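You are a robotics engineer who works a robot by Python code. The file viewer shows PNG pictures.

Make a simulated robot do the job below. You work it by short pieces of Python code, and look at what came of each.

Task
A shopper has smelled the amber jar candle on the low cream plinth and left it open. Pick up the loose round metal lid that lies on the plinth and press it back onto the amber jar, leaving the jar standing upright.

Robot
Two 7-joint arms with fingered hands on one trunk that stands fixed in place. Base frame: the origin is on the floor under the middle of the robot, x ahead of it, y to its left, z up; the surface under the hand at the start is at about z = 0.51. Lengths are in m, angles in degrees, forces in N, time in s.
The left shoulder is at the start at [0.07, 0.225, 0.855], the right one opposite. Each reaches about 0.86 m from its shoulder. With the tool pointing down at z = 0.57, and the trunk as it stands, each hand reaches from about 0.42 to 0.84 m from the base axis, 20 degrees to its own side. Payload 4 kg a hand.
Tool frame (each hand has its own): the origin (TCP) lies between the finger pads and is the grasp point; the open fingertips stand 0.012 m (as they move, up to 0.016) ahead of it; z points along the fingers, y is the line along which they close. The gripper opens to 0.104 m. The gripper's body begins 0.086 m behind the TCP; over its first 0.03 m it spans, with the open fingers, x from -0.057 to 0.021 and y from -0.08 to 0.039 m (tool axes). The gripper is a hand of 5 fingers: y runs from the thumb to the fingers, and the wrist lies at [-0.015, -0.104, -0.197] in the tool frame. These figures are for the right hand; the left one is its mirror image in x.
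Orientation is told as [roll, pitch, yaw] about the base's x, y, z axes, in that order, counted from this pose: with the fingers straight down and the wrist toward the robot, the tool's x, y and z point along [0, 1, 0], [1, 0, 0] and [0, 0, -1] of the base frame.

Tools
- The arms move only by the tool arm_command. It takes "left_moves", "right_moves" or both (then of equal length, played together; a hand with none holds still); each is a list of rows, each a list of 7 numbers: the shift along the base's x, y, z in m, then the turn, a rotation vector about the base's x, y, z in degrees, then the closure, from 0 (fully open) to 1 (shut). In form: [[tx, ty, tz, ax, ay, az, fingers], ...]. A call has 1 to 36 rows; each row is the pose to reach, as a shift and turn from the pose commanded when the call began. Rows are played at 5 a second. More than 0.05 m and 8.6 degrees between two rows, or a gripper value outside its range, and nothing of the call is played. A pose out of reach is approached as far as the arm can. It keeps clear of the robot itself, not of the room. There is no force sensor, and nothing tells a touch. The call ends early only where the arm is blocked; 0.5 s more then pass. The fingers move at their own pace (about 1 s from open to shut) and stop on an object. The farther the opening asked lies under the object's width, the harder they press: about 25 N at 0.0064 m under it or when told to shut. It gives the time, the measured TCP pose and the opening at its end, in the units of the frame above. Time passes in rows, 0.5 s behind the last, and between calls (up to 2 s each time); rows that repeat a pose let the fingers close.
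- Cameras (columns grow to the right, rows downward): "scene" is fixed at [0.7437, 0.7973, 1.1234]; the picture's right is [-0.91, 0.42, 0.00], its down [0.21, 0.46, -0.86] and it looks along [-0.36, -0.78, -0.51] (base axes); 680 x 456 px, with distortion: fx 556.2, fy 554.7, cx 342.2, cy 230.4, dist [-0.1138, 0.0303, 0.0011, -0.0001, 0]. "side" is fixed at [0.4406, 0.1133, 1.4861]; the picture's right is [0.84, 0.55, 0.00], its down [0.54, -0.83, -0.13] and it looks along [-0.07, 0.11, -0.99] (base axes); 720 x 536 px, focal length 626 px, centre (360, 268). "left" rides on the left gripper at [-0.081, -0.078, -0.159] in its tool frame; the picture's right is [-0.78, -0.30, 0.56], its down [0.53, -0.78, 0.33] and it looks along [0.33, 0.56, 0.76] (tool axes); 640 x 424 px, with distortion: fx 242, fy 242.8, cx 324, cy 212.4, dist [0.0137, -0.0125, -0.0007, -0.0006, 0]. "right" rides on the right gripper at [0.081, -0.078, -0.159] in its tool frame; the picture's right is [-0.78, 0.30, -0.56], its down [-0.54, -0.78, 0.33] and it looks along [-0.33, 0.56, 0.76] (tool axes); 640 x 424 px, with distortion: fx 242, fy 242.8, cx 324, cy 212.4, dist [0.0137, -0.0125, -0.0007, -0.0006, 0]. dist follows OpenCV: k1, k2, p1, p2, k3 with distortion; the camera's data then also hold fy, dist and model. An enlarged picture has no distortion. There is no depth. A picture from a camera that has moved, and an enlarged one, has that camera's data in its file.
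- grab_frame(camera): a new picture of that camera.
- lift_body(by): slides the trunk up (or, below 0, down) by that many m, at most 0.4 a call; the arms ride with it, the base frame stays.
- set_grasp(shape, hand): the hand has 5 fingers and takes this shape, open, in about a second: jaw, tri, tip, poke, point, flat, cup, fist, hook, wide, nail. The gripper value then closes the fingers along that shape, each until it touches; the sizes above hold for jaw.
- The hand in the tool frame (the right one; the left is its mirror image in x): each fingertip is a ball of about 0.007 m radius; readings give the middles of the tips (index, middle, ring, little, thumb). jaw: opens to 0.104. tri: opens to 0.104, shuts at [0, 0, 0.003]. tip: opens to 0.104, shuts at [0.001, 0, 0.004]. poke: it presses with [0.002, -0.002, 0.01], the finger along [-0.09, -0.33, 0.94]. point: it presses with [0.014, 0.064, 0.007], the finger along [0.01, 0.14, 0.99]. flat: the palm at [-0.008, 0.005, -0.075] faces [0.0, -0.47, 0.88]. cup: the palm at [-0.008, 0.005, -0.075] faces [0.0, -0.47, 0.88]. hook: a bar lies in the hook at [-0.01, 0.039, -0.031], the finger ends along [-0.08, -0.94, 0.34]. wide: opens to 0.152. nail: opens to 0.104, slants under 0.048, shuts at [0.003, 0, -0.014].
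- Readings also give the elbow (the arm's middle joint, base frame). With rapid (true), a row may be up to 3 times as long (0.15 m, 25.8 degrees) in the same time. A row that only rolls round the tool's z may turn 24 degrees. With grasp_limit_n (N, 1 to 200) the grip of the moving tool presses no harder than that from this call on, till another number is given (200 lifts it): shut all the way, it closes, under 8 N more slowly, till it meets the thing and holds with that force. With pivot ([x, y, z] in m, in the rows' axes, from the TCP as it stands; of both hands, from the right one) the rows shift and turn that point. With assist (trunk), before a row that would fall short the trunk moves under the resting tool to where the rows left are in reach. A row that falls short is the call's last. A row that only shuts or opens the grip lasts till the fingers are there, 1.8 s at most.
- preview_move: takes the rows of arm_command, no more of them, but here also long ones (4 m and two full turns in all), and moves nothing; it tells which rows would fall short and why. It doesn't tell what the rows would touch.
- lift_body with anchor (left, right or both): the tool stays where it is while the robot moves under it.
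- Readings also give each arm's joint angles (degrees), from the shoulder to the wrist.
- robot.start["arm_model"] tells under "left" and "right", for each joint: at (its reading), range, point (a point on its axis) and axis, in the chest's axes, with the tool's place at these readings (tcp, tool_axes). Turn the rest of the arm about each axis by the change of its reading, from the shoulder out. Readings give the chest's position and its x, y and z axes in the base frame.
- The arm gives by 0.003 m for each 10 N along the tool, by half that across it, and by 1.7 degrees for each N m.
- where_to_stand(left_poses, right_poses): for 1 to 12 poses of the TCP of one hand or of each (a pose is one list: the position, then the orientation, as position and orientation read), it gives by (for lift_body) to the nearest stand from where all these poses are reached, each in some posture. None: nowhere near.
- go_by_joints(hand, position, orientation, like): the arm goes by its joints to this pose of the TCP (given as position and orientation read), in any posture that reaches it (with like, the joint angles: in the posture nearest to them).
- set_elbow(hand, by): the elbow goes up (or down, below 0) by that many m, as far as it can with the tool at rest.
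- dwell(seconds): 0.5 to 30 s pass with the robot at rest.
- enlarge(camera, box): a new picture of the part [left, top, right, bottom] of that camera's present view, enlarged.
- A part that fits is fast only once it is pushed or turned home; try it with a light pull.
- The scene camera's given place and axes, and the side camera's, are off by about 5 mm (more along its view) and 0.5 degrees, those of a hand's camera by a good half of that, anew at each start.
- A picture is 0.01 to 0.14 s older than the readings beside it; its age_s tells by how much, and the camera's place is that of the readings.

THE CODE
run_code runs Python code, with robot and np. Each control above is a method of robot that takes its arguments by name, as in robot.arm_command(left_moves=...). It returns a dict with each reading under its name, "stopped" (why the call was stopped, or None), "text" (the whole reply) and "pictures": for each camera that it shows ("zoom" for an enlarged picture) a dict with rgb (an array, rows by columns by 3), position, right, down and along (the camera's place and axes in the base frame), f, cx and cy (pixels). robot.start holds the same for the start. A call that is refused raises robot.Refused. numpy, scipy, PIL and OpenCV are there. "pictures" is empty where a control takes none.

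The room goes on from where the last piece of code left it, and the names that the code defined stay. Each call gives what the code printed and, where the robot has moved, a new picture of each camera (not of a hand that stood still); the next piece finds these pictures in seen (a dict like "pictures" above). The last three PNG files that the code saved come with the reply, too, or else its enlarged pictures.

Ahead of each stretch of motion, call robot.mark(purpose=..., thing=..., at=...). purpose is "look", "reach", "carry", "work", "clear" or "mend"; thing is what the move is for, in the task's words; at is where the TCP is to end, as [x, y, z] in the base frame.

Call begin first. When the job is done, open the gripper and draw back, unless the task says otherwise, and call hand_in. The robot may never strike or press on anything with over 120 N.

Request:
begin()

```text
The code runs in /workdir/runs/start0.
t: 0.0
left_position: [0.4094, 0.4584, 0.8478]
left_orientation: [0.0, 0.0, 0.0]
left_grip_width: 0.1037
left_shape: jaw
left_fingertips: [[-0.0058, 0.0583, 0.0027], [0.0115, 0.0601, 0.0043], [0.0284, 0.0599, -0.0006], [0.0434, 0.0573, -0.0187], [-0.0007, -0.0586, 0.002]]
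left_joint angles: [12.6, 83.8, 30.7, 112.1, 87.0, -97.8, 19.0]
left_elbow: [0.0919, 0.554, 0.8342]
right_position: [0.6098, 0.0128, 0.8051]
right_orientation: [0.0, 0.0, 0.0]
right_grip_width: 0.1037
right_shape: jaw
right_fingertips: [[0.0057, 0.058, 0.003], [-0.0116, 0.0584, 0.0036], [-0.0287, 0.0586, 0.0002], [-0.0424, 0.0566, -0.0186], [0.0002, -0.0593, 0.0022]]
right_joint angles: [84.1, 5.2, -53.6, 81.4, 40.7, -106.2, 54.2]
right_elbow: [0.4009, -0.2383, 0.8338]
trunk travel left (down, up): [-0.35, 0.59]
chest position: [0.001, 0.001, 0.8546]
chest axes: [[1.0, 0.0, -0.0001], [0.0, 1.0, -0.0002], [0.0001, 0.0002, 1.0]]
at 0 s; pictures: scene, right, left, side
```

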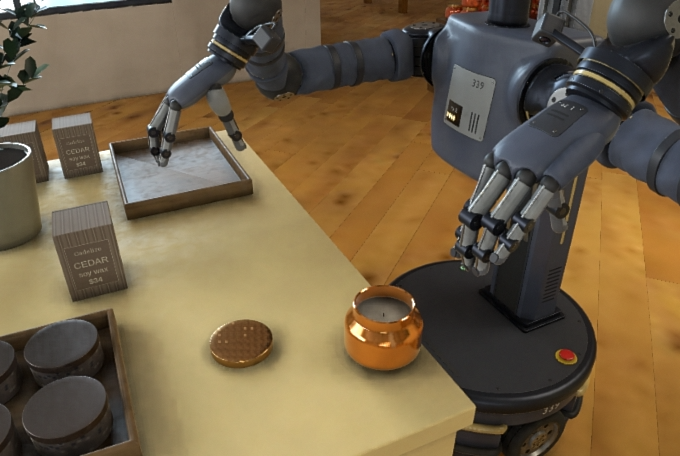

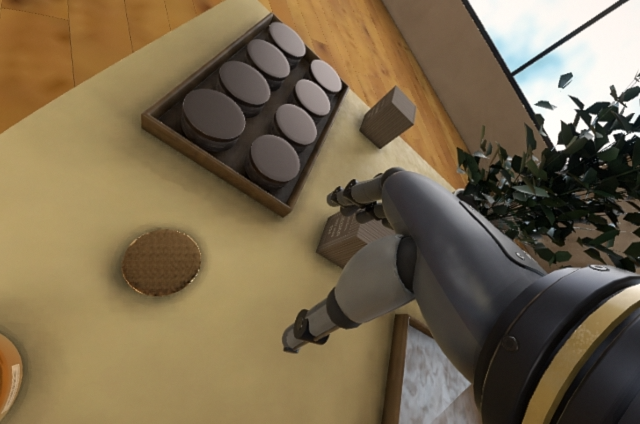

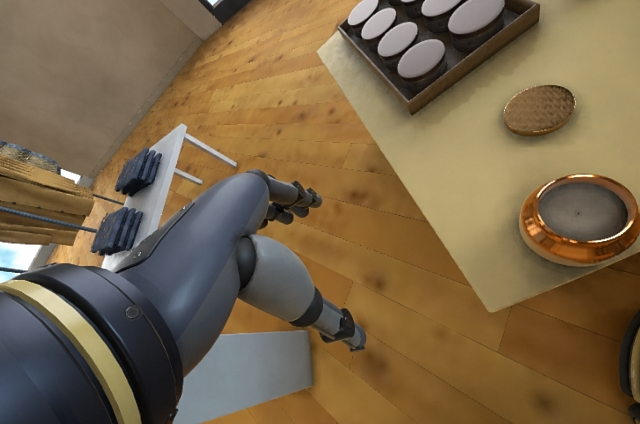

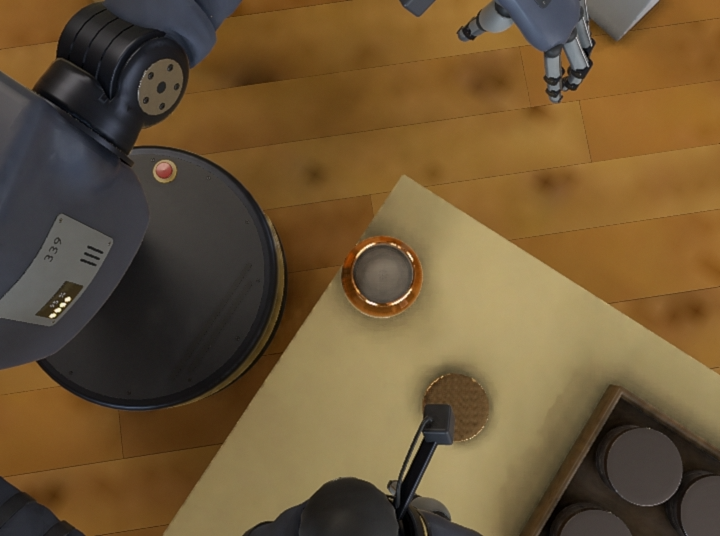

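```python
import pickle
from PIL import Image
S=robot.start
print(S.keys())
for k,p in S['pictures'].items():
    print(k,{a:(b if a!='rgb' else b.shape) for a,b in p.items()})
print(S['arm_model'])
Z={}
for nm,cam,box in [('sc_lid','scene',[195,305,285,380]),('sc_jar','scene',[325,272,440,382]),('sd_jar','side',[325,220,440,335])]:
    r=robot.enlarge(camera=cam,box=box)
    Z[nm]=r['pictures']['zoom']
    print({a:(b if a!='rgb' else b.shape) for a,b in Z[nm].items()})
    Image.fromarray(Z[nm]['rgb']).save(nm+'.png')
```

```text
dict_keys(['stopped', 'text', 't', 'left_position', 'left_orientation', 'left_grip_width', 'left_shape', 'left_fingertips', 'left_joint angles', 'left_elbow', 'right_position', 'right_orientation', 'right_grip_width', 'right_shape', 'right_fingertips', 'right_joint angles', 'right_elbow', 'trunk travel left (down, up)', 'chest position', 'chest axes', 'pictures', 'arm_model'])
scene {'position': array([0.7437, 0.7973, 1.1234]), 'right': array([-0.9063,  0.4226,  0.    ]), 'down': array([ 0.2149,  0.4609, -0.861 ]), 'along': array([-0.3638, -0.7804, -0.5085]), 'f': 556.2, 'cx': 342.2, 'cy': 230.4, 'fy': 554.7, 'dist': array([-1.138e-01,  3.030e-02,  1.100e-03, -1.000e-04,  0.000e+00]), 'model': 'radial', 'age_s': 0.038, 'rgb': (456, 680, 3)}
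right {'position': array([0.5322, 0.0943, 0.9622]), 'right': array([ 0.297 , -0.7755,  0.5572]), 'down': array([-0.7759, -0.536 , -0.3326]), 'along': array([ 0.5566, -0.3336, -0.7609]), 'f': 242.0, 'cx': 324.0, 'cy': 212.4, 'fy': 242.8, 'dist': array([ 0.0137, -0.0125, -0.0007, -0.0006,  0.    ]), 'model': 'radial', 'age_s': 0.026, 'rgb': (424, 640, 3)}
left {'position': array([0.3313, 0.3778, 1.0073]), 'right': array([-0.2979, -0.7773, -0.5542]), 'down': array([-0.7762,  0.5351, -0.3333]), 'along': array([ 0.5556,  0.3309, -0.7628]), 'f': 242.0, 'cx': 324.0, 'cy': 212.4, 'fy': 242.8, 'dist': array([ 0.0137, -0.0125, -0.0007, -0.0006,  0.    ]), 'model': 'radial', 'age_s': 0.032, 'rgb': (424, 640, 3)}
side {'position': array([0.4406, 0.1133, 1.4861]), 'right': array([0.8379, 0.5458, 0.    ]), 'down': array([ 0.5414, -0.8311, -0.1271]), 'along': array([-0.0694,  0.1065, -0.9919]), 'f': 626.3, 'cx': 360.0, 'cy': 268.0, 'age_s': 0.033, 'rgb': (536, 720, 3)}
{'left': {'at': [12.63, 83.76, 30.68, 112.1, 87.04, -97.84, 19.0], 'range': [[-66.0, 170.0], [-23.0, 147.0], [-147.0, 147.0], [2.0, 144.0], [-164.0, 164.0], [-115.0, 115.0], [-172.0, 172.0]], 'point': [[0.0699, 0.1548, 0.0001], [0.0699, 0.2248, 0.0001], [0.0722, 0.3232, -0.0104], [0.0923, 0.554, -0.0212], [0.1643, 0.5408, 0.0488], [0.3046, 0.4728, 0.1906], [0.3377, 0.4728, 0.1467]], 'axis': [[0.0, -1.0, -0.0002], [0.9758, 0.0, 0.2187], [-0.0238, -0.9941, 0.1059], [0.6849, -0.0933, -0.7226], [-0.6658, 0.3227, -0.6727], [-0.2602, -0.9455, -0.196], [-0.602, 0.0001, 0.7985]], 'slides': [False, False, False, False, False, False, False], 'tcp': [0.4091, 0.4578, -0.0067], 'tool_axes': [[0.0002, 1.0, 0.0001], [1.0, -0.0002, 0.0002], [0.0002, 0.0001, -1.0]]}, 'right': {'at': [84.07, 5.21, -53.64, 81.38, 40.72, -106.16, 54.23], 'range':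 [[-66.0, 170.0], [-23.0, 147.0], [-147.0, 147.0], [2.0, 144.0], [-164.0, 164.0], [-115.0, 115.0], [-172.0, 172.0]], 'point': [[0.0699, -0.1552, 0.0], [0.0699, -0.2252, 0.0], [0.1679, -0.2342, -0.0101], [0.3994, -0.2391, -0.0223], [0.4465, -0.166, 0.0296], [0.5057, -0.0017, 0.1477], [0.5388, -0.0017, 0.1037]], 'axis': [[0.0, -1.0, -0.0002], [-0.1032, 0.0002, -0.9947], [0.9906, -0.0907, -0.1028], [0.0296, -0.5905, 0.8065], [0.2808, 0.7793, 0.5603], [0.6483, -0.5844, 0.488], [0.6016, 0.0004, -0.7988]], 'slides': [False, False, False, False, False, False, False], 'tcp': [0.6101, 0.0134, -0.0496], 'tool_axes': [[-0.0003, 1.0, 0.0002], [1.0, 0.0003, -0.0002], [-0.0002, 0.0002, -1.0]]}}
{'position': array([0.7437, 0.7973, 1.1234]), 'right': array([-0.9063,  0.4226,  0.    ]), 'down': array([ 0.2149,  0.4609, -0.861 ]), 'along': array([-0.3638, -0.7804, -0.5085]), 'f': 3280.5, 'cx': 950.1, 'cy': -442.7, 'age_s': 0.038, 'rgb': (455, 680, 3)}
{'position': array([0.7437, 0.7973, 1.1234]), 'right': array([-0.9063,  0.4226,  0.    ]), 'down': array([ 0.2149,  0.4609, -0.861 ]), 'along': array([-0.3638, -0.7804, -0.5085]), 'f': 2263.5, 'cx': 173.8, 'cy': -169.9, 'age_s': 0.038, 'rgb': (455, 680, 3)}
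{'position': array([0.4406, 0.1133, 1.4861]), 'right': array([0.8379, 0.5458, 0.    ]), 'down': array([ 0.5414, -0.8311, -0.1271]), 'along': array([-0.0694,  0.1065, -0.9919]), 'f': 2918.9, 'cx': 255.1, 'cy': 223.7, 'age_s': 0.033, 'rgb': (536, 720, 3)}
at 0 s; pictures: sc_lid.png, sc_jar.png, sd_jar.png
```

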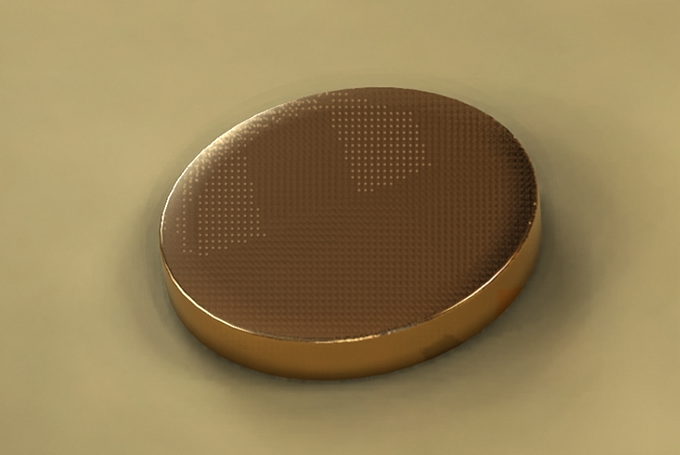

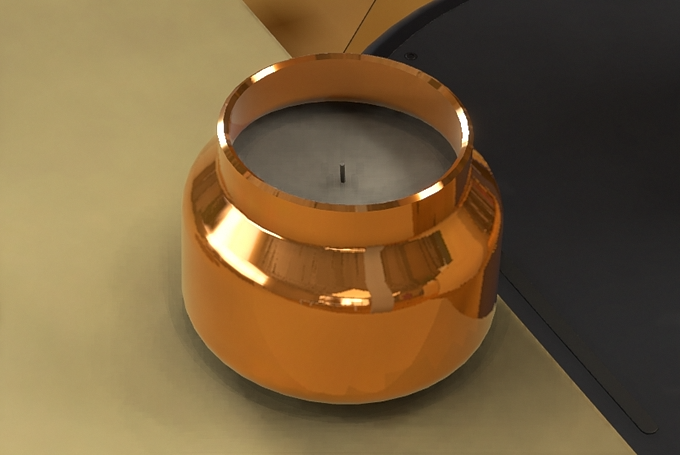

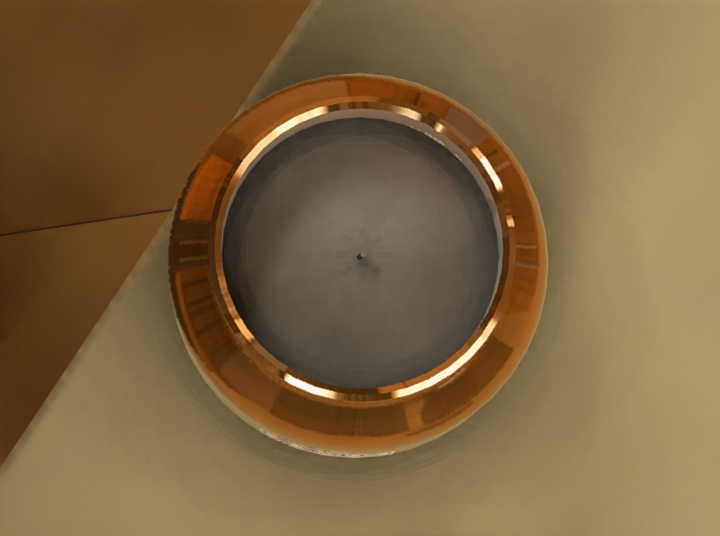

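```python
for nm,cam,box in [('sd_lid','side',[405,360,505,455]),('l_jar','left',[505,160,640,280]),('l_lid','left',[490,70,590,150]),('r_lid','right',[105,215,220,310])]:
    r=robot.enlarge(camera=cam,box=box)
    Z[nm]=r['pictures']['zoom']
    print({a:(b if a!='rgb' else b.shape) for a,b in Z[nm].items()})
    Image.fromarray(Z[nm]['rgb']).save(nm+'.png')
```

```text
{'position': array([0.4406, 0.1133, 1.4861]), 'right': array([0.8379, 0.5458, 0.    ]), 'down': array([ 0.5414, -0.8311, -0.1271]), 'along': array([-0.0694,  0.1065, -0.9919]), 'f': 3533.4, 'cx': -176.0, 'cy': -519.1, 'age_s': 0.033, 'rgb': (536, 720, 3)}
{'position': array([0.3313, 0.3778, 1.0073]), 'right': array([-0.2979, -0.7773, -0.5542]), 'down': array([-0.7762,  0.5351, -0.3333]), 'along': array([ 0.5556,  0.3309, -0.7628]), 'f': 838.8, 'cx': -551.9, 'cy': 183.0, 'age_s': 0.032, 'rgb': (422, 640, 3)}
{'position': array([0.3313, 0.3778, 1.0073]), 'right': array([-0.2979, -0.7773, -0.5542]), 'down': array([-0.7762,  0.5351, -0.3333]), 'along': array([ 0.5556,  0.3309, -0.7628]), 'f': 1258.7, 'cx': -809.9, 'cy': 744.0, 'age_s': 0.032, 'rgb': (422, 640, 3)}
{'position': array([0.5322, 0.0943, 0.9622]), 'right': array([ 0.297 , -0.7755,  0.5572]), 'down': array([-0.7759, -0.536 , -0.3326]), 'along': array([ 0.5566, -0.3336, -0.7609]), 'f': 1080.4, 'cx': 1038.8, 'cy': -11.9, 'age_s': 0.026, 'rgb': (422, 640, 3)}
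at 0 s; pictures: l_jar.png, l_lid.png, r_lid.png
```

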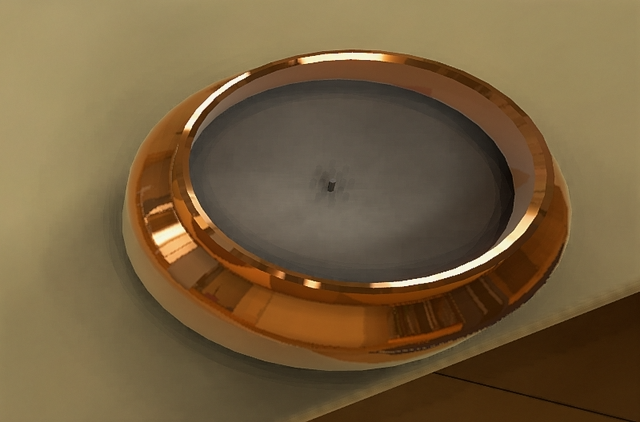

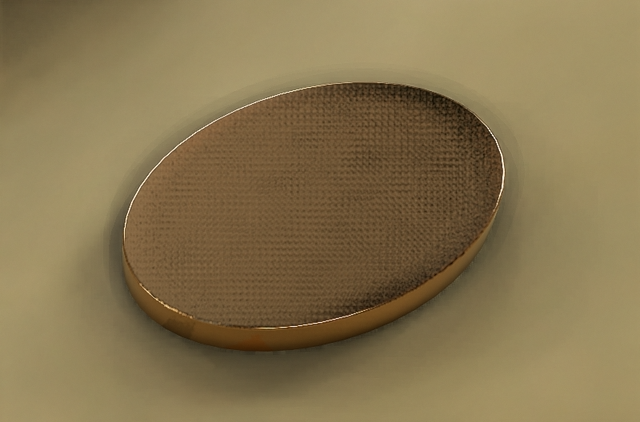

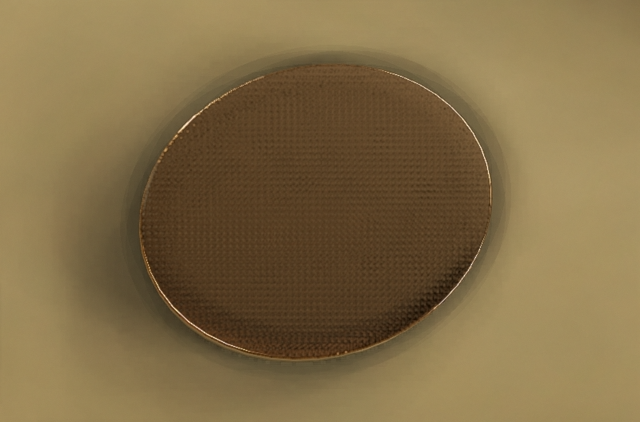

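View /workdir/runs/start0/sd_lid.png

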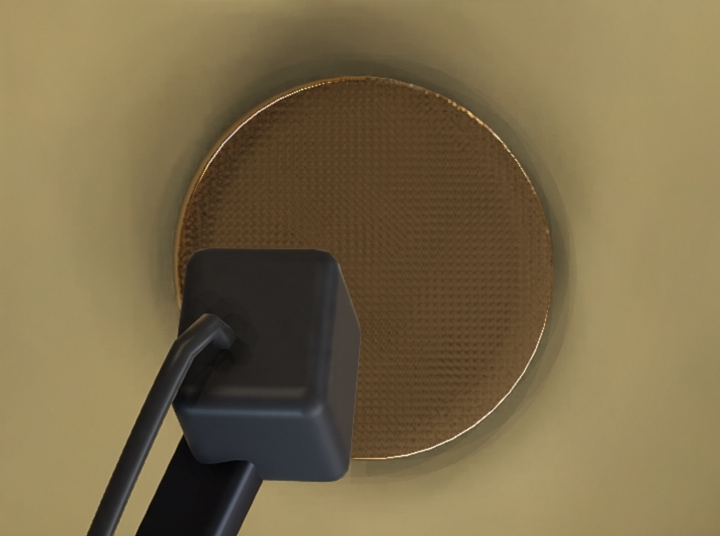

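```python
import cv2
from scipy.optimize import least_squares
def proj(c,P):
    P=np.atleast_2d(P)-c['position']
    x=P@c['right'];y=P@c['down'];z=P@c['along']
    x=x/z;y=y/z
    if 'dist' in c:
        k1,k2,p1,p2,k3=c['dist'];r2=x*x+y*y
        s=1+k1*r2+k2*r2**2+k3*r2**3
        x,y=x*s+2*p1*x*y+p2*(r2+2*x*x),y*s+p1*(r2+2*y*y)+2*p2*x*y
    return np.c_[c['cx']+c['f']*x,c['cy']+c.get('fy',c['f'])*y]
def ray(c,uv):
    uv=np.atleast_2d(np.array(uv,float))
    if 'dist' in c:
        K=np.array([[c['f'],0,c['cx']],[0,c.get('fy',c['f']),c['cy']],[0,0,1]])
        n=cv2.undistortPoints(uv.reshape(-1,1,2),K,np.array(c['dist'])).reshape(-1,2)
    else:
        n=(uv-[c['cx'],c['cy']])/c['f']
    d=n[:,:1]*c['right']+n[:,1:]*c['down']+c['along']
    return d/np.linalg.norm(d,axis=1,keepdims=True)
def onz(c,uv,z):
    d=ray(c,uv);t=(z-c['position'][2])/d[:,2]
    return c['position']+d*t[:,None]
def tri(obs):
    A=np.zeros((3,3));b=np.zeros(3)
    for c,uv in obs:
        d=ray(c,uv)[0];M=np.eye(3)-np.outer(d,d);A+=M;b+=M@c['position']
    P=np.linalg.solve(A,b)
    return P,[np.round(proj(c,P)[0]-uv,1) for c,uv in obs]
def circ(p):
    A=np.c_[2*p[:,0],2*p[:,1],np.ones(len(p))];s=np.linalg.lstsq(A,(p[:,:2]**2).sum(1),rcond=None)[0]
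    r=np.sqrt(s[2]+s[0]**2+s[1]**2)
    return s[:2],r,np.std(np.linalg.norm(p[:,:2]-s[:2],axis=1))
lidpts={'sc_lid':[(160,236),(176,186),(215,143),(265,113),(330,92),(385,87),(450,96),(505,125),(535,170),(538,205),(520,248),(480,289),(430,318),(380,335),(320,343),(250,332),(200,309),(170,275)],
'sd_lid':[(360,77),(420,86),(470,112),(515,160),(545,220),(552,270),(543,330),(510,390),(460,434),(400,457),(360,459),(300,90),(250,121),(205,172)],
'l_lid':[(124,240),(140,192),(190,143),(260,102),(320,86),(370,83),(430,93),(480,122),(504,170),(495,212),(460,256),(400,297),(330,321),(265,328),(200,320),(150,294),(129,265)],
'r_lid':[(141,220),(150,175),(185,124),(240,86),(330,64),(400,73),(450,102),(482,147),(491,200),(478,250),(440,304),(380,341),(300,357),(240,349),(190,321),(155,277)]}
rimpts={'sc_jar':[(217,130),(226,98),(255,72),(300,57),(345,53),(400,62),(445,83),(469,112),(473,140),(460,172),(425,198),(380,210),(340,211),(290,203),(245,180),(222,152)],
'sd_jar':[(362,101),(420,113),(470,144),(503,190),(514,250),(502,310),(465,363),(410,393),(360,400),(300,387),(255,356),(224,305),(214,250),(226,190),(262,140),(310,111)],
'l_jar':[(171,165),(180,130),(215,94),(270,64),(340,50),(400,55),(470,80),(525,120),(553,170),(548,208),(515,252),(460,280),(390,289),(320,286),(260,268),(205,232),(178,195)]}
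for pts,zs in [(lidpts,[0.50,.52,.54,.58,.62,.64,.66]),(rimpts,[.56,.58,.60,.64,.68,.70,.72])]:
  for z in zs:
    print(z,[(k,np.round(circ(onz(Z[k],v,z))[0],4).tolist(),round(circ(onz(Z[k],v,z))[1],4)) for k,v in pts.items()])
print(tri([(Z['sc_jar'],(342,165)),(Z['sd_jar'],(360,256)),(Z['l_jar'],(332,183))]))
P=S['pictures']
print(tri([(P['scene'],(475,406)),(P['side'],(404,175)),(P['left'],(491,312))]))
```

```text
0.5 [('sc_lid', [0.6009, 0.0943], np.float64(0.0521)), ('sd_lid', [0.6143, 0.1184], np.float64(0.0509)), ('l_lid', [0.6169, 0.1105], np.float64(0.0513)), ('r_lid', [0.6126, 0.1207], np.float64(0.0523))]
0.52 [('sc_lid', [0.6055, 0.1169], np.float64(0.0504)), ('sd_lid', [0.6108, 0.1183], np.float64(0.0498)), ('l_lid', [0.6057, 0.121], np.float64(0.0493)), ('r_lid', [0.6091, 0.1196], np.float64(0.05))]
0.54 [('sc_lid', [0.61, 0.1394], np.float64(0.0488)), ('sd_lid', [0.6072, 0.1182], np.float64(0.0488)), ('l_lid', [0.5944, 0.1315], np.float64(0.0473)), ('r_lid', [0.6056, 0.1184], np.float64(0.0478))]
0.58 [('sc_lid', [0.6192, 0.1845], np.float64(0.0454)), ('sd_lid', [0.6002, 0.118], np.float64(0.0468)), ('l_lid', [0.5719, 0.1526], np.float64(0.0432)), ('r_lid', [0.5987, 0.1161], np.float64(0.0432))]
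0.62 [('sc_lid', [0.6284, 0.2296], np.float64(0.0421)), ('sd_lid', [0.5931, 0.1178], np.float64(0.0447)), ('l_lid', [0.5494, 0.1737], np.float64(0.0392)), ('r_lid', [0.5917, 0.1139], np.float64(0.0387))]
0.64 [('sc_lid', [0.6329, 0.2522], np.float64(0.0404)), ('sd_lid', [0.5896, 0.1177], np.float64(0.0437)), ('l_lid', [0.5381, 0.1842], np.float64(0.0372)), ('r_lid', [0.5882, 0.1127], np.float64(0.0365))]
0.66 [('sc_lid', [0.6375, 0.2747], np.float64(0.0387)), ('sd_lid', [0.5861, 0.1176], np.float64(0.0426)), ('l_lid', [0.5269, 0.1948], np.float64(0.0351)), ('r_lid', [0.5848, 0.1116], np.float64(0.0342))]
0.56 [('sc_jar', [0.3777, 0.1744], np.float64(0.0514)), ('sd_jar', [0.4096, 0.2246], np.float64(0.0482)), ('l_jar', [0.4149, 0.2086], np.float64(0.051))]
0.58 [('sc_jar', [0.3907, 0.1965], np.float64(0.0495)), ('sd_jar', [0.4102, 0.2222], np.float64(0.0471)), ('l_jar', [0.4112, 0.2162], np.float64(0.0487))]
0.6 [('sc_jar', [0.4037, 0.2186], np.float64(0.0477)), ('sd_jar', [0.4109, 0.2198], np.float64(0.0461)), ('l_jar', [0.4074, 0.2237], np.float64(0.0464))]
0.64 [('sc_jar', [0.4297, 0.2628], np.float64(0.0441)), ('sd_jar', [0.4122, 0.215], np.float64(0.044)), ('l_jar', [0.4, 0.2389], np.float64(0.0418))]
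0.68 [('sc_jar', [0.4557, 0.3071], np.float64(0.0404)), ('sd_jar', [0.4136, 0.2102], np.float64(0.0419)), ('l_jar', [0.3925, 0.254], np.float64(0.0373))]
0.7 [('sc_jar', [0.4686, 0.3292], np.float64(0.0386)), ('sd_jar', [0.4142, 0.2078], np.float64(0.0409)), ('l_jar', [0.3887, 0.2616], np.float64(0.035))]
0.72 [('sc_jar', [0.4816, 0.3513], np.float64(0.0368)), ('sd_jar', [0.4149, 0.2054], np.float64(0.0399)), ('l_jar', [0.385, 0.2691], np.float64(0.0327))]
(array([0.40791618, 0.22175487, 0.58439361]), [array([-4.6,  4.2]), array([ -2.7, -10.5]), array([ 6.6, -5.4])])
(array([0.34532705, 0.38362045, 0.51075834]), [array([-2.1,  0.3]), array([-1.7, -2.1]), array([-0.7, -0.9])])
at 0 s; pictures: none, as the robot has not moved
```

```python
def ring(c,r,z,n=180):
    a=np.linspace(0,2*np.pi,n,endpoint=False)
    return np.c_[c[0]+r*np.cos(a),c[1]+r*np.sin(a),np.full(n,z)]
def draw(cam,curves,name,s=2):
    im=cv2.resize(cam['rgb'],None,fx=s,fy=s,interpolation=cv2.INTER_CUBIC).copy()
    for Pp,col in curves:
        for u in proj(cam,Pp):
            cv2.circle(im,(int(round((u[0]+.5)*s-.5)),int(round((u[1]+.5)*s-.5))),1,col,-1)
    Image.fromarray(im).save(name)
c,r,_=circ(onz(Z['sc_lid'],lidpts['sc_lid'],0.522));print(c,r,_)
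draw(Z['sc_lid'],[(ring(c,r,0.522,90),(0,255,0)),(ring(c,r,0.510,90),(255,0,0)),(ring(c,r,0.508,90),(0,0,255))],'a.png')
c,r,_=circ(onz(Z['sc_jar'],rimpts['sc_jar'],0.603));print(c,r,_)
draw(Z['sc_jar'],[(ring(c,r,0.603,90),(0,255,0)),(ring(c,r,0.586,90),(255,0,0)),(ring(c,0.06,0.57,90),(0,0,255)),(ring(c,0.053,0.51,90),(0,255,255))],'b.png')
print('tray corner',tri([(P['scene'],(112,309)),(P['side'],(611,385)),(P['right'],(142,115)),(P['left'],(540,5))]))
print('box',onz(P['scene'],[(72,301),(127,288)],0.51))
from scipy.spatial.transform import Rotation as R
for yaw in (20,45,60):
    p0=np.array(S['right_position'])
    rows=[list(np.array(p)-p0)+[0,0,yaw,0] for p in [(0.608,0.119,0.60),(0.608,0.119,0.523),(0.608,0.119,0.62),(0.408,0.221,0.66),(0.408,0.221,0.59)]]
    print(yaw,robot.preview_move(right_moves=rows)['text'])
```

```text
[0.60591011 0.11911866] 0.05028126658466156 0.0004527063914379692
[0.40563302 0.22192289] 0.04744450606017371 0.0004686802458518115
tray corner (array([0.70496515, 0.19117876, 0.70538925]), [array([ 56.6, -22. ]), array([-34.7,  28.6]), array([25.3,  2.6]), array([-86.4,  20. ])])
box [[ 0.85939049 -0.12271988  0.51      ]
 [ 0.75993863 -0.1219554   0.51      ]]
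20 every row is in reach
right fingertips at the last pose, as now bent (base frame): [[0.461, 0.247, 0.587], [0.468, 0.232, 0.586], [0.473, 0.216, 0.59], [0.477, 0.201, 0.609], [0.353, 0.202, 0.588]]
45 every row is in reach
right fingertips at the last pose, as now bent (base frame): [[0.445, 0.267, 0.587], [0.458, 0.256, 0.586], [0.47, 0.244, 0.59], [0.479, 0.232, 0.609], [0.367, 0.18, 0.588]]
60 every row is in reach
right fingertips at the last pose, as now bent (base frame): [[0.432, 0.275, 0.587], [0.447, 0.267, 0.586], [0.462, 0.259, 0.59], [0.474, 0.25, 0.609], [0.379, 0.171, 0.588]]
at 0 s; pictures: scene, side, a.png, b.png
```

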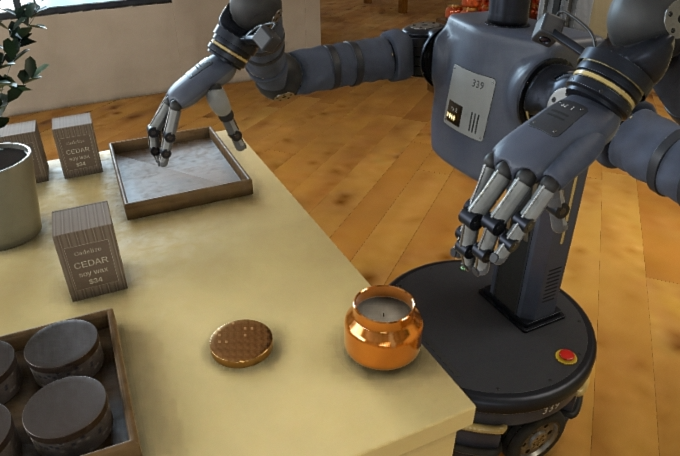

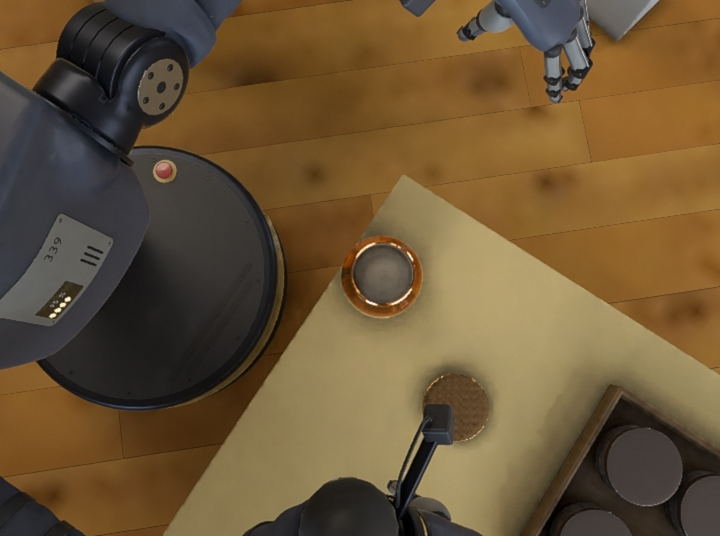

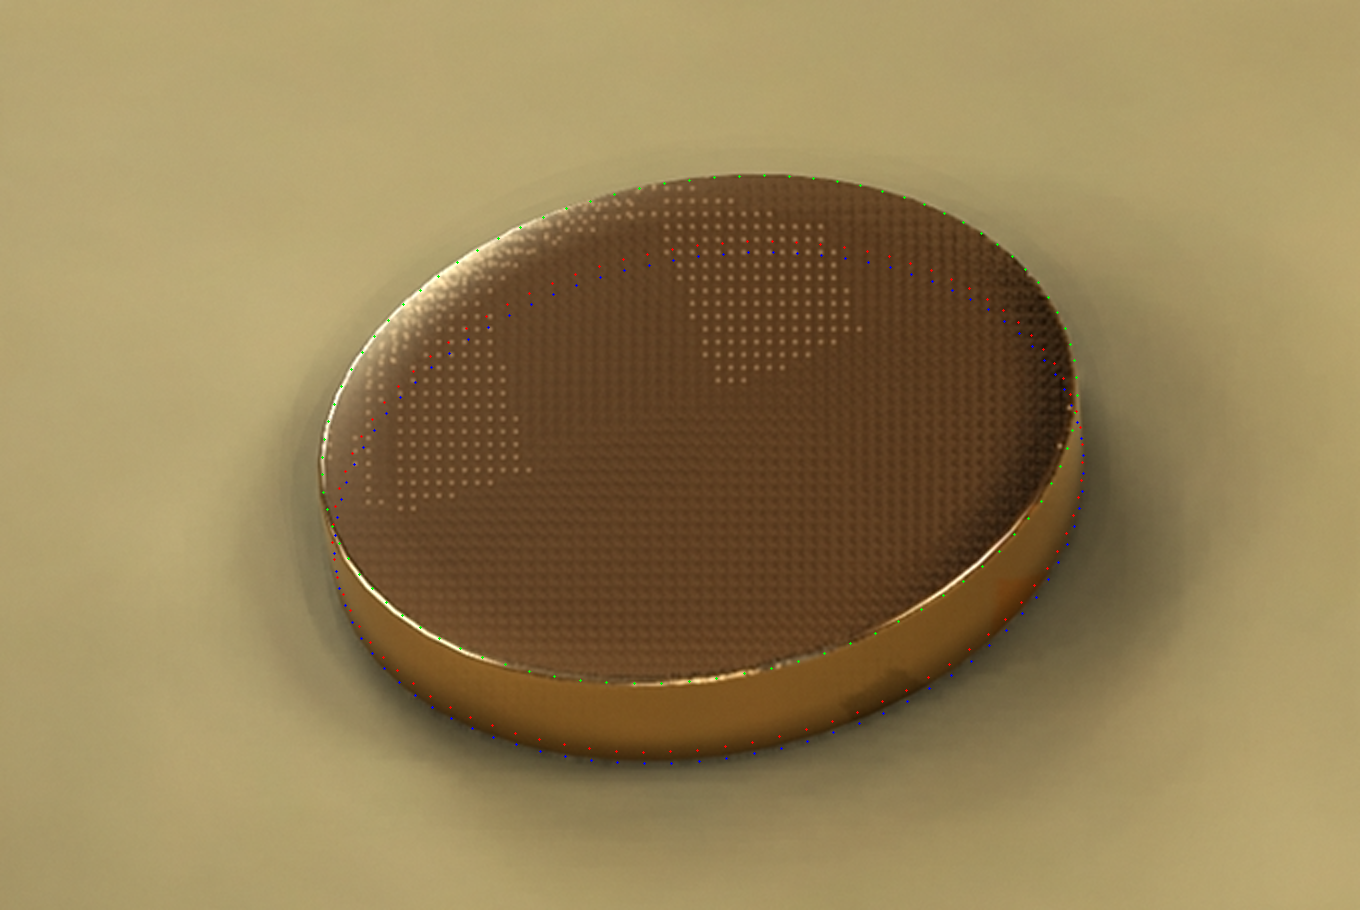

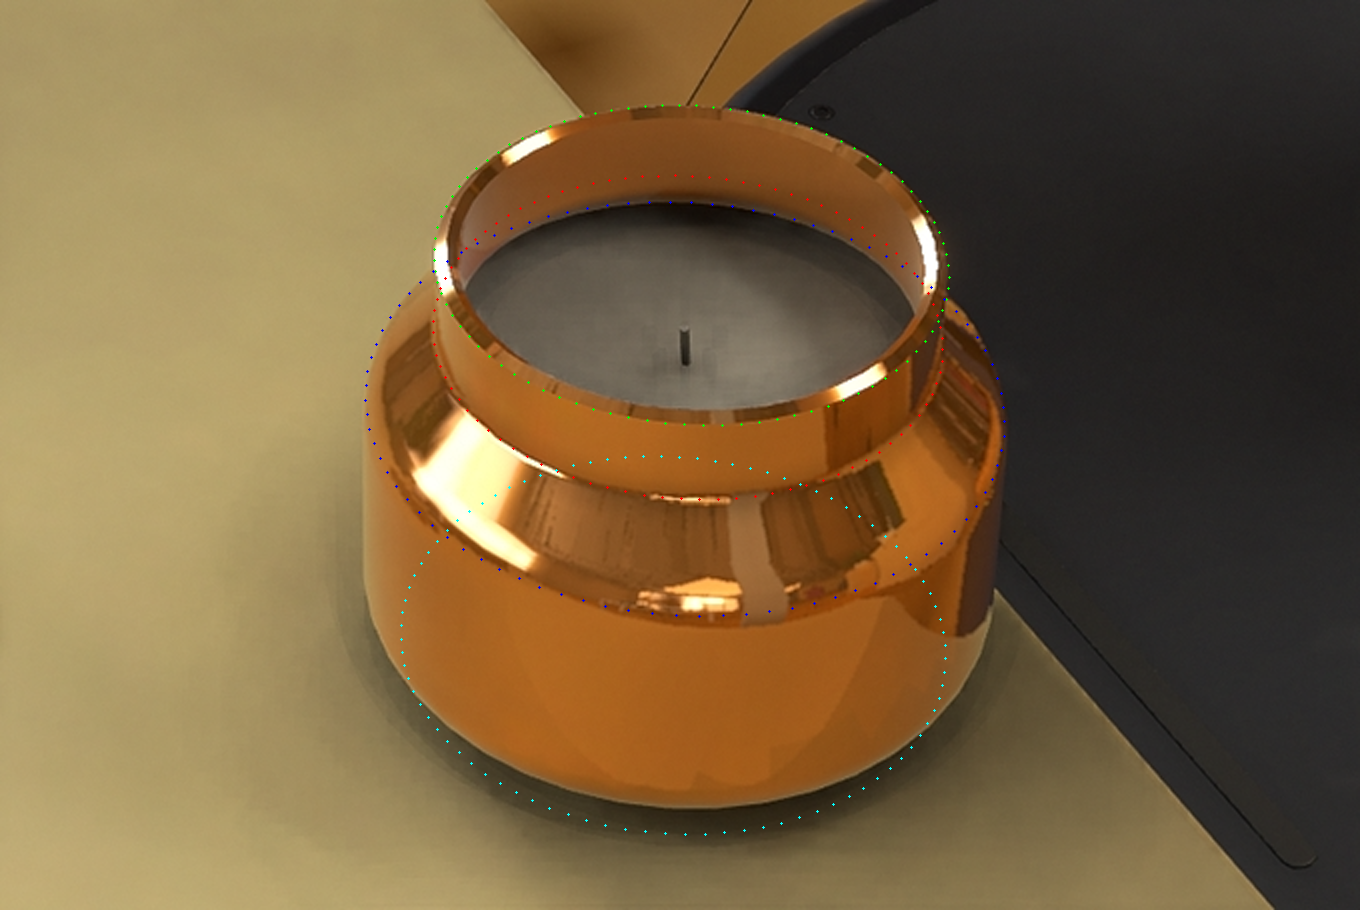

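```python
def zoom(nm,cam,box):
    r=robot.enlarge(camera=cam,box=[int(b) for b in box]); Z[nm]=r['pictures']['zoom']; Z[nm]['cam']=cam
    return Z[nm]
for k in Z: Z[k]['cam']={'sc':'scene','sd':'side','l':'left','r':'right'}[k.split('_')[0]]
def sheet(items,name,h=20,ncol=3,sz=400):
    tiles=[]
    for nm,cam,uv in items:
        H,W=P[cam]['rgb'].shape[:2]
        u=min(max(uv[0],h),W-h);v=min(max(uv[1],h),H-h)
        z=zoom(nm,cam,[u-h,v-h,u+h,v+h])
        im=z['rgb'];hh,ww=im.shape[:2]
        x0=(ww-sz)//2;y0=(hh-sz)//2
        t=im[y0:y0+sz,x0:x0+sz].copy()
        z2=dict(z);z2['rgb']=t.copy();z2['cx']=z['cx']-x0;z2['cy']=z['cy']-y0;Z[nm]=z2
        cv2.putText(t,nm,(5,20),0,0.6,(0,255,0),2)
        tiles.append(t)
    while len(tiles)%ncol: tiles.append(np.zeros_like(tiles[0]))
    Image.fromarray(np.vstack([np.hstack(tiles[i:i+ncol]) for i in range(0,len(tiles),ncol)])).save(name)
sheet([('sc_pc','scene',(475,406)),('sd_pc','side',(404,175)),('l_pc','left',(491,312)),
       ('sd_t1','side',(611,385)),('r_t1','right',(142,115)),('l_t1','left',(412,100))],'a.png',h=30)
sheet([('sc_t2','scene',(112,309)),('r_t2','right',(287,208)),('l_t2','left',(538,8)),
       ('sc_rf','scene',(160,155)),('sc_rt','scene',(238,143)),('sc_lf','scene',(472,258))],'b.png',h=30)
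sheet([('sd_lt','side',(467,33)),('sd_lf','side',(563,85)),('r_th','right',(297,335)),('r_f','right',(345,200)),('l_th','left',(352,335)),('l_f','left',(305,200))],'c.png',h=30)
```

```text
at 0 s; pictures: a.png, b.png, c.png
```

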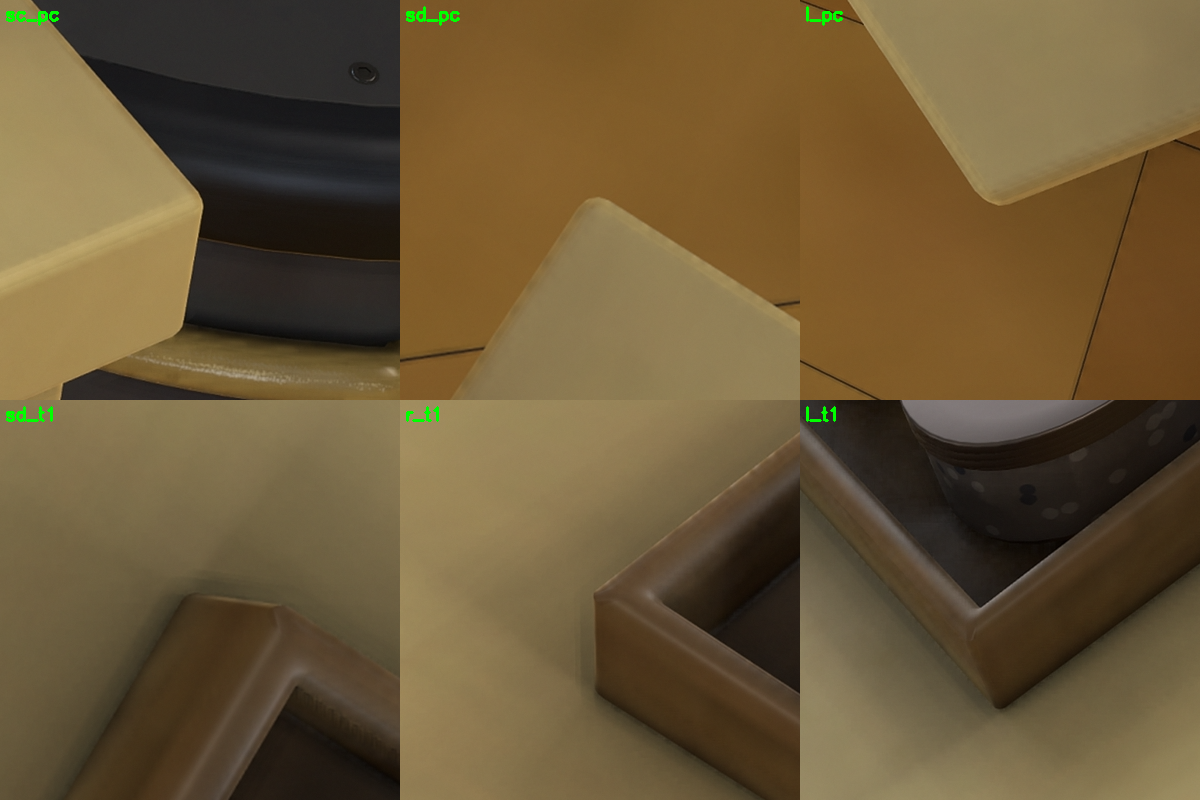

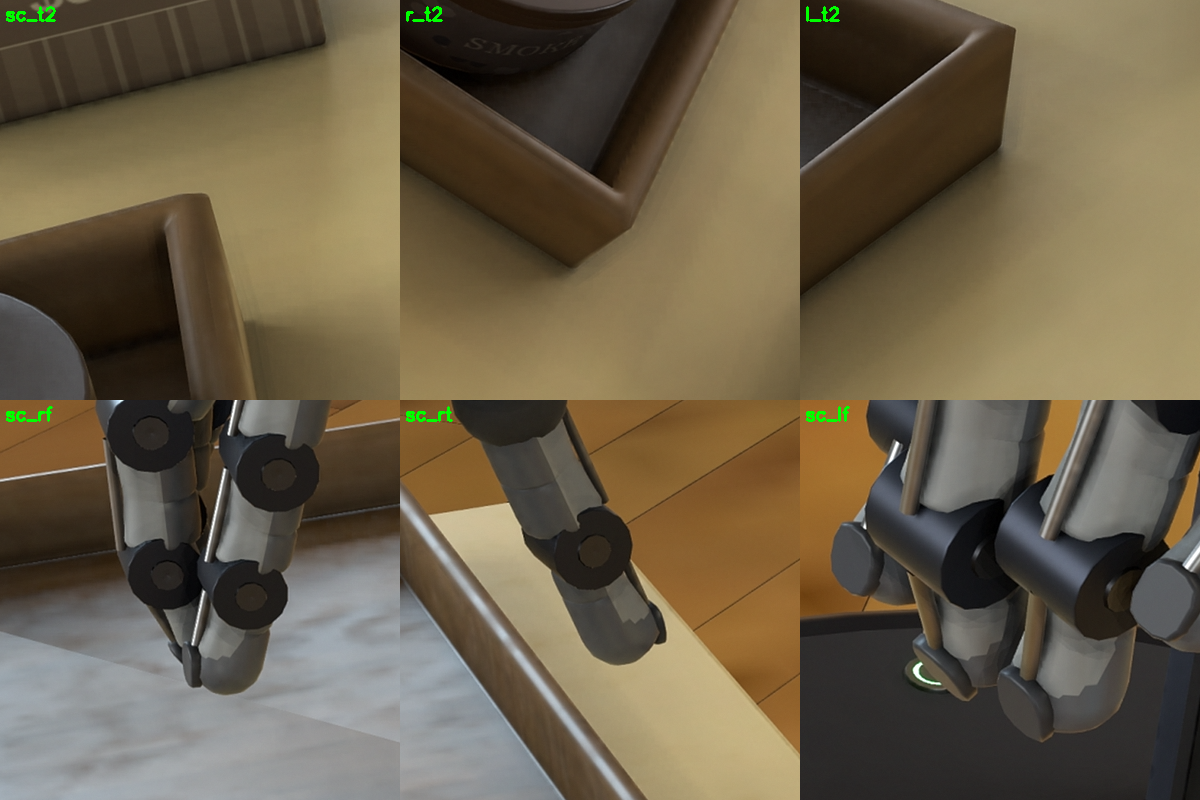

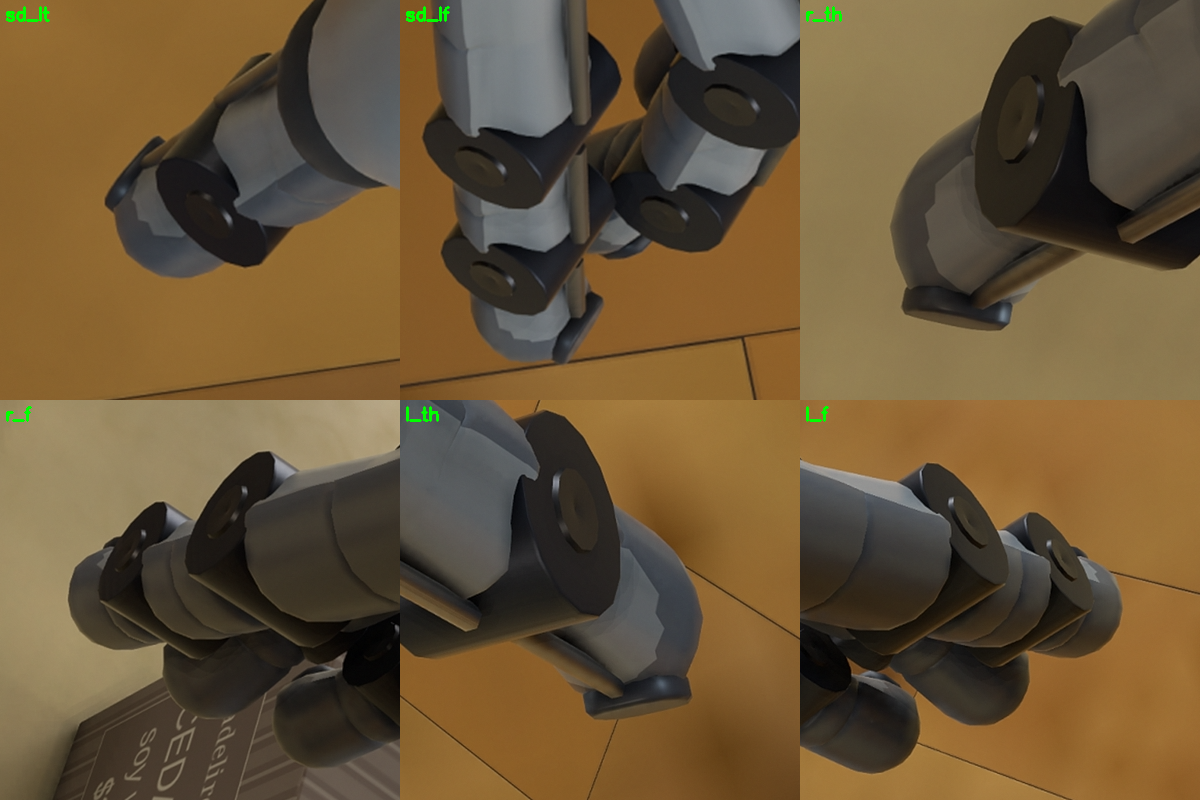

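```python
R0=np.array([[0,1,0],[1,0,0],[0,0,-1.]]).T
def Rtool(o): return R.from_euler('xyz',o,degrees=True).as_matrix()@R0
def tips(rd,h): return np.array(rd[h+'_position'])+np.array(rd[h+'_fingertips'])@Rtool(rd[h+'_orientation']).T
def corr(c,d):
    M=np.c_[c['right'],c['down'],c['along']]
    U,_,Vt=np.linalg.svd(M);M=U@Vt
    M2=M@R.from_rotvec(d[3:]).as_matrix()
    c2=dict(c);c2['position']=c['position']+M@d[:3];c2['right'],c2['down'],c2['along']=M2.T
    return c2
CAMS=['scene','side','left','right']
ptobs={'pc':[('sc_pc',(195,203),1.5),('sd_pc',(197,207),1.5),('l_pc',(200,194),1.5)],
 't1b':[('sd_t1',(190,195),.8),('r_t1',(197,292),.8),('l_t1',(200,308),.8)],
 't1t':[('sd_t1',(283,206),1.2),('r_t1',(195,195),1.2),('l_t1',(171,238),1.5)],
 't2b':[('r_t2',(172,267),.8),('l_t2',(201,146),.8)],
 't2t':[('sc_t2',(208,196),1),('r_t2',(231,227),1),('l_t2',(215,29),1)],
 'wick':[('sc_jar',(342,164.5),.4),('sd_jar',(360,256),.4),('l_jar',(332,183),.5)]}
tr=tips(S,'right');tl=tips(S,'left')
known=[('sc_rf',(232,262),tr[0],1.),('sc_rt',(214,230),tr[4],1.),('sd_lt',(167,227),tl[4],1.),('sd_lf',(118,315),tl[0],1.),
 ('r_th',(160,230),tr[4],1.5),('r_f',(120,197),tr[0],1.5),('l_th',(232,222),tl[4],1.5),('l_f',(270,205),tl[0],1.5)]
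for k,uv,Pk,s in known: print(k,np.round(proj(Z[k],Pk)[0]-uv,1))
circs={'lid':lidpts,'rim':rimpts}
cinit={'lid':[.608,.119,.522,.05],'rim':[.408,.221,.602,.047]}
def raydist(c,uv,Pk):
    d=ray(c,uv)[0];v=Pk-c['position'];e=v-d*(v@d)
    return np.array([e@c['right'],e@c['down']])
def BA(verbose=True):
    pn=list(ptobs);cn=list(circs)
    x0=np.r_[np.zeros(24),np.concatenate([tri([(Z[k],uv) for k,uv,s in ptobs[n]])[0] for n in pn]),np.concatenate([cinit[n] for n in cn])]
    def unpack(x):
        D={c:x[6*i:6*i+6] for i,c in enumerate(CAMS)}
        PP={n:x[24+3*i:27+3*i] for i,n in enumerate(pn)}
        o=24+3*len(pn)
        CC={n:x[o+4*i:o+4+4*i] for i,n in enumerate(cn)}
        return D,PP,CC
    def f(x):
        D,PP,CC=unpack(x);res=[];cache={}
        def cam(k):
            if k not in cache: cache[k]=corr(Z[k],D[Z[k]['cam']])
            return cache[k]
        for c in CAMS:
            s=1 if c in('scene','side') else .55
            res+= list(D[c]/(s*np.array([.004,.004,.006,.006,.006,.006])))
        for n in pn:
            for k,uv,s in ptobs[n]: res+=list(raydist(cam(k),uv,PP[n])/(s*1e-3))
        for k,uv,Pk,s in known: res+=list(raydist(cam(k),uv,Pk)/(s*1e-3))
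        for n in cn:
            cc=CC[n]
            for k,v in circs[n].items():
                p=onz(cam(k),v,cc[2]);res+=list((np.linalg.norm(p[:,:2]-cc[:2],axis=1)-cc[3])/(0.0007*np.sqrt(len(v)/16)))
        res.append((PP['t1b'][2]-PP['t2b'][2])/.0005)
        res.append((CC['lid'][2]-0.0135-PP['t1b'][2])/.001)
        res+=list((PP['wick'][:2]-CC['rim'][:2])/.0005)
        return np.array(res)
    s=least_squares(f,x0,x_scale=.001)
    D,PP,CC=unpack(s.x);sd=np.sqrt(np.diag(np.linalg.inv(s.jac.T@s.jac)));_,PS,CS=unpack(sd)
    if verbose:
        print('cost',2*s.cost,len(s.fun))
        for c in CAMS: print(c,np.round(D[c][:3]*1e3,1),np.round(np.degrees(D[c][3:]),2))
        for n in pn: print(n,np.round(PP[n],4))
        for n in cn: print(n,np.round(CC[n],4),np.round(CS[n],4))
    return D,PP,CC
D,PP,CC=BA()
```

```text
sc_rf [-3.3  0.1]
sc_rt [2.7 6.9]
sd_lt [  7.3 -19.1]
sd_lf [  4.3 -31.9]
r_th [11.1 -3. ]
r_f [7.3 3.4]
l_th [  0.6 -15.9]
l_f [-3.8 -7.4]
cost 79.41017150143537 192
scene [ 2.1 -1.2  5.9] [-0.25 -0.29  0.51]
side [ 2.2 -1.5 -3.3] [ 0.03 -0.18  0.02]
left [-0.3 -1.2 -3.3] [ 0.1  -0.16 -0.26]
right [ 0.8 -0.1 -0.9] [-0.05  0.07  0.17]
pc [0.3472 0.3823 0.5073]
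t1b [0.7907 0.2781 0.5095]
t1t [0.7912 0.2785 0.546 ]
t2b [ 0.7904 -0.0195  0.5096]
t2t [ 0.7908 -0.0202  0.5466]
wick [0.4093 0.2209 0.5837]
lid [0.6091 0.1191 0.5227 0.0498] [0.0008 0.0011 0.0016 0.0002]
rim [0.4094 0.2212 0.6009 0.0466] [0.0007 0.0008 0.0016 0.0002]
at 0 s; pictures: none, as the robot has not moved
```

```python
cmd={'p':np.array(S['right_position']),'yaw':0.,'g':0.}
def rows_to(p,yaw=None,g=None,n=None,step=0.035):
    p=np.array(p,float);yaw=cmd['yaw'] if yaw is None else yaw;g=cmd['g'] if g is None else g
    d=p-cmd['p'];dy=yaw-cmd['yaw']
    if n is None: n=max(2,int(np.ceil(1.5*max(np.linalg.norm(d)/step,abs(dy)/7.5))))
    rows=[]
    for i in range(1,n+1):
        t=i/n;s=3*t*t-2*t**3
        rows.append([float(v) for v in list(d*s)+[0,0,dy*s,cmd['g']+(g-cmd['g'])*s]])
    return rows
def play(rows,**kw):
    r=robot.arm_command(right_moves=rows,**kw)
    cmd['p']=cmd['p']+np.array(rows[-1][:3]);cmd['yaw']+=rows[-1][5];cmd['g']=rows[-1][6]
    show(r);return r
def show(r):
    print('stopped',r['stopped'],'t',r['t'],'cmd',np.round(cmd['p'],4))
    for k in ('right_position','right_orientation','right_grip_width','right_fingertips','right_joint angles','right_elbow','chest position'): print(k,r.get(k))
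YAW=40.
tx=np.array([-np.sin(np.radians(YAW)),np.cos(np.radians(YAW)),0]);ty=np.array([np.cos(np.radians(YAW)),np.sin(np.radians(YAW)),0])
hov=np.array([0.6091,0.1191,0.565])+0.004*tx
robot.mark(purpose='reach',thing='round metal lid',at=[float(v) for v in hov])
r=robot.set_grasp(shape='wide',hand='right');show(r)
r1=play(rows_to(hov,YAW,0.18,step=0.04))
```

```text
stopped None t 0.9 cmd [0.6098 0.0128 0.8051]
right_position [0.6098, 0.0128, 0.805]
right_orientation [0.0, 0.0, 0.0]
right_grip_width 0.1494
right_fingertips [[0.0062, 0.0827, -0.0134], [-0.0115, 0.0812, -0.0111], [-0.0279, 0.0784, -0.0139], [-0.0449, 0.0751, -0.034], [0.0018, -0.0829, -0.0141]]
right_joint angles [84.1, 5.2, -53.6, 81.4, 40.7, -106.2, 54.2]
right_elbow [0.4009, -0.2383, 0.8338]
chest position [0.001, 0.001, 0.8546]
stopped None t 3.4 cmd [0.6065 0.1222 0.565 ]
right_position [0.6051, 0.1229, 0.5651]
right_orientation [0.0, -0.1, 40.2]
right_grip_width 0.1234
right_fingertips [[0.0065, 0.0672, -0.0018], [-0.0107, 0.0697, -0.0025], [-0.0272, 0.0706, -0.0063], [-0.0426, 0.0672, -0.0257], [-0.0001, -0.0654, -0.0012]]
right_joint angles [67.7, 3.0, -73.1, 70.8, 48.5, -62.3, 25.7]
right_elbow [0.3785, -0.2223, 0.7356]
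chest position [-0.0, 0.001, 0.8552]
at 3 s; pictures: scene, right, side
```

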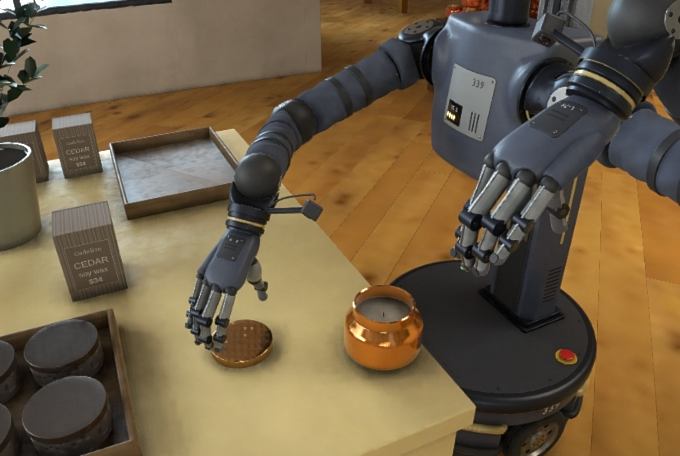

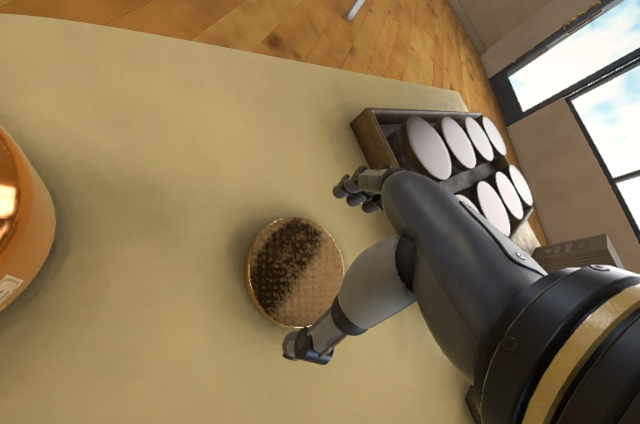

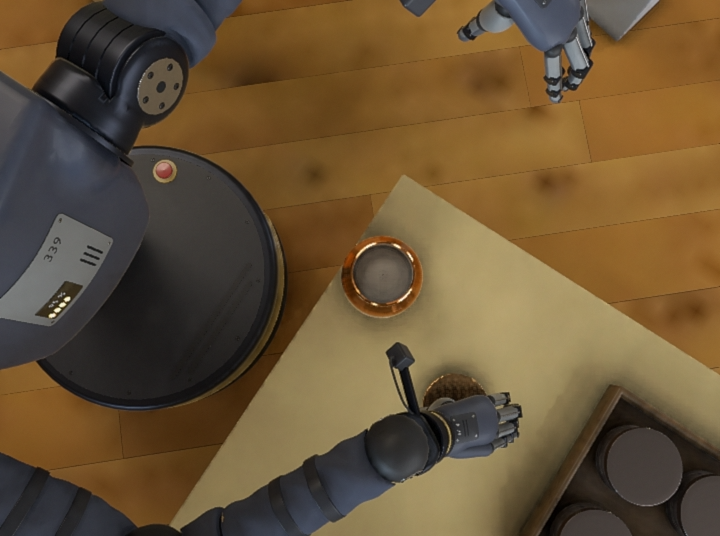

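```python
z=zoom('r_lid2','right',[230,205,360,340])
c=corr(z,D['right']);L=CC['lid']
draw(c,[(ring(L[:2],L[3],L[2],90),(0,255,0)),(ring(L[:2],L[3],L[2]-.0135,90),(255,0,0))],'a.png')
P=dict(P);P.update(seen)
sheet([('r_t1_2','right',(356,120)),('sc_rt2','scene',(260,290)),('sc_rf2','scene',(208,335))],'b.png',h=30)
t2=tips(r1,'right')
for k,cm in (('sc_rt2','scene'),('sc_rf2','scene')): print(k,np.round(proj(corr(Z[k],D[cm]),t2),1))
print(proj(corr(Z['r_t1_2'],D['right']),[PP['t1b'],PP['t1t']]))
print(seen['right']['position'],np.array(r1['right_position'])+Rtool(r1['right_orientation'])@[0.081,-0.078,-0.159])
```

```text
sc_rt2 [[-108.4  637. ]
 [-190.3  617.1]
 [-265.6  581.1]
 [-333.7  471.8]
 [ 228.6  244.2]]
sc_rf2 [[288.9 289.9]
 [208.5 270.3]
 [134.6 235. ]
 [ 67.7 127.7]
 [619.7 -95.8]]
[[144.30905787 227.88743027]
 [261.97434045 113.32129716]]
[0.4953 0.135  0.7227] [0.49302997 0.13424274 0.72396362]
at 3 s; pictures: a.png, b.png
```

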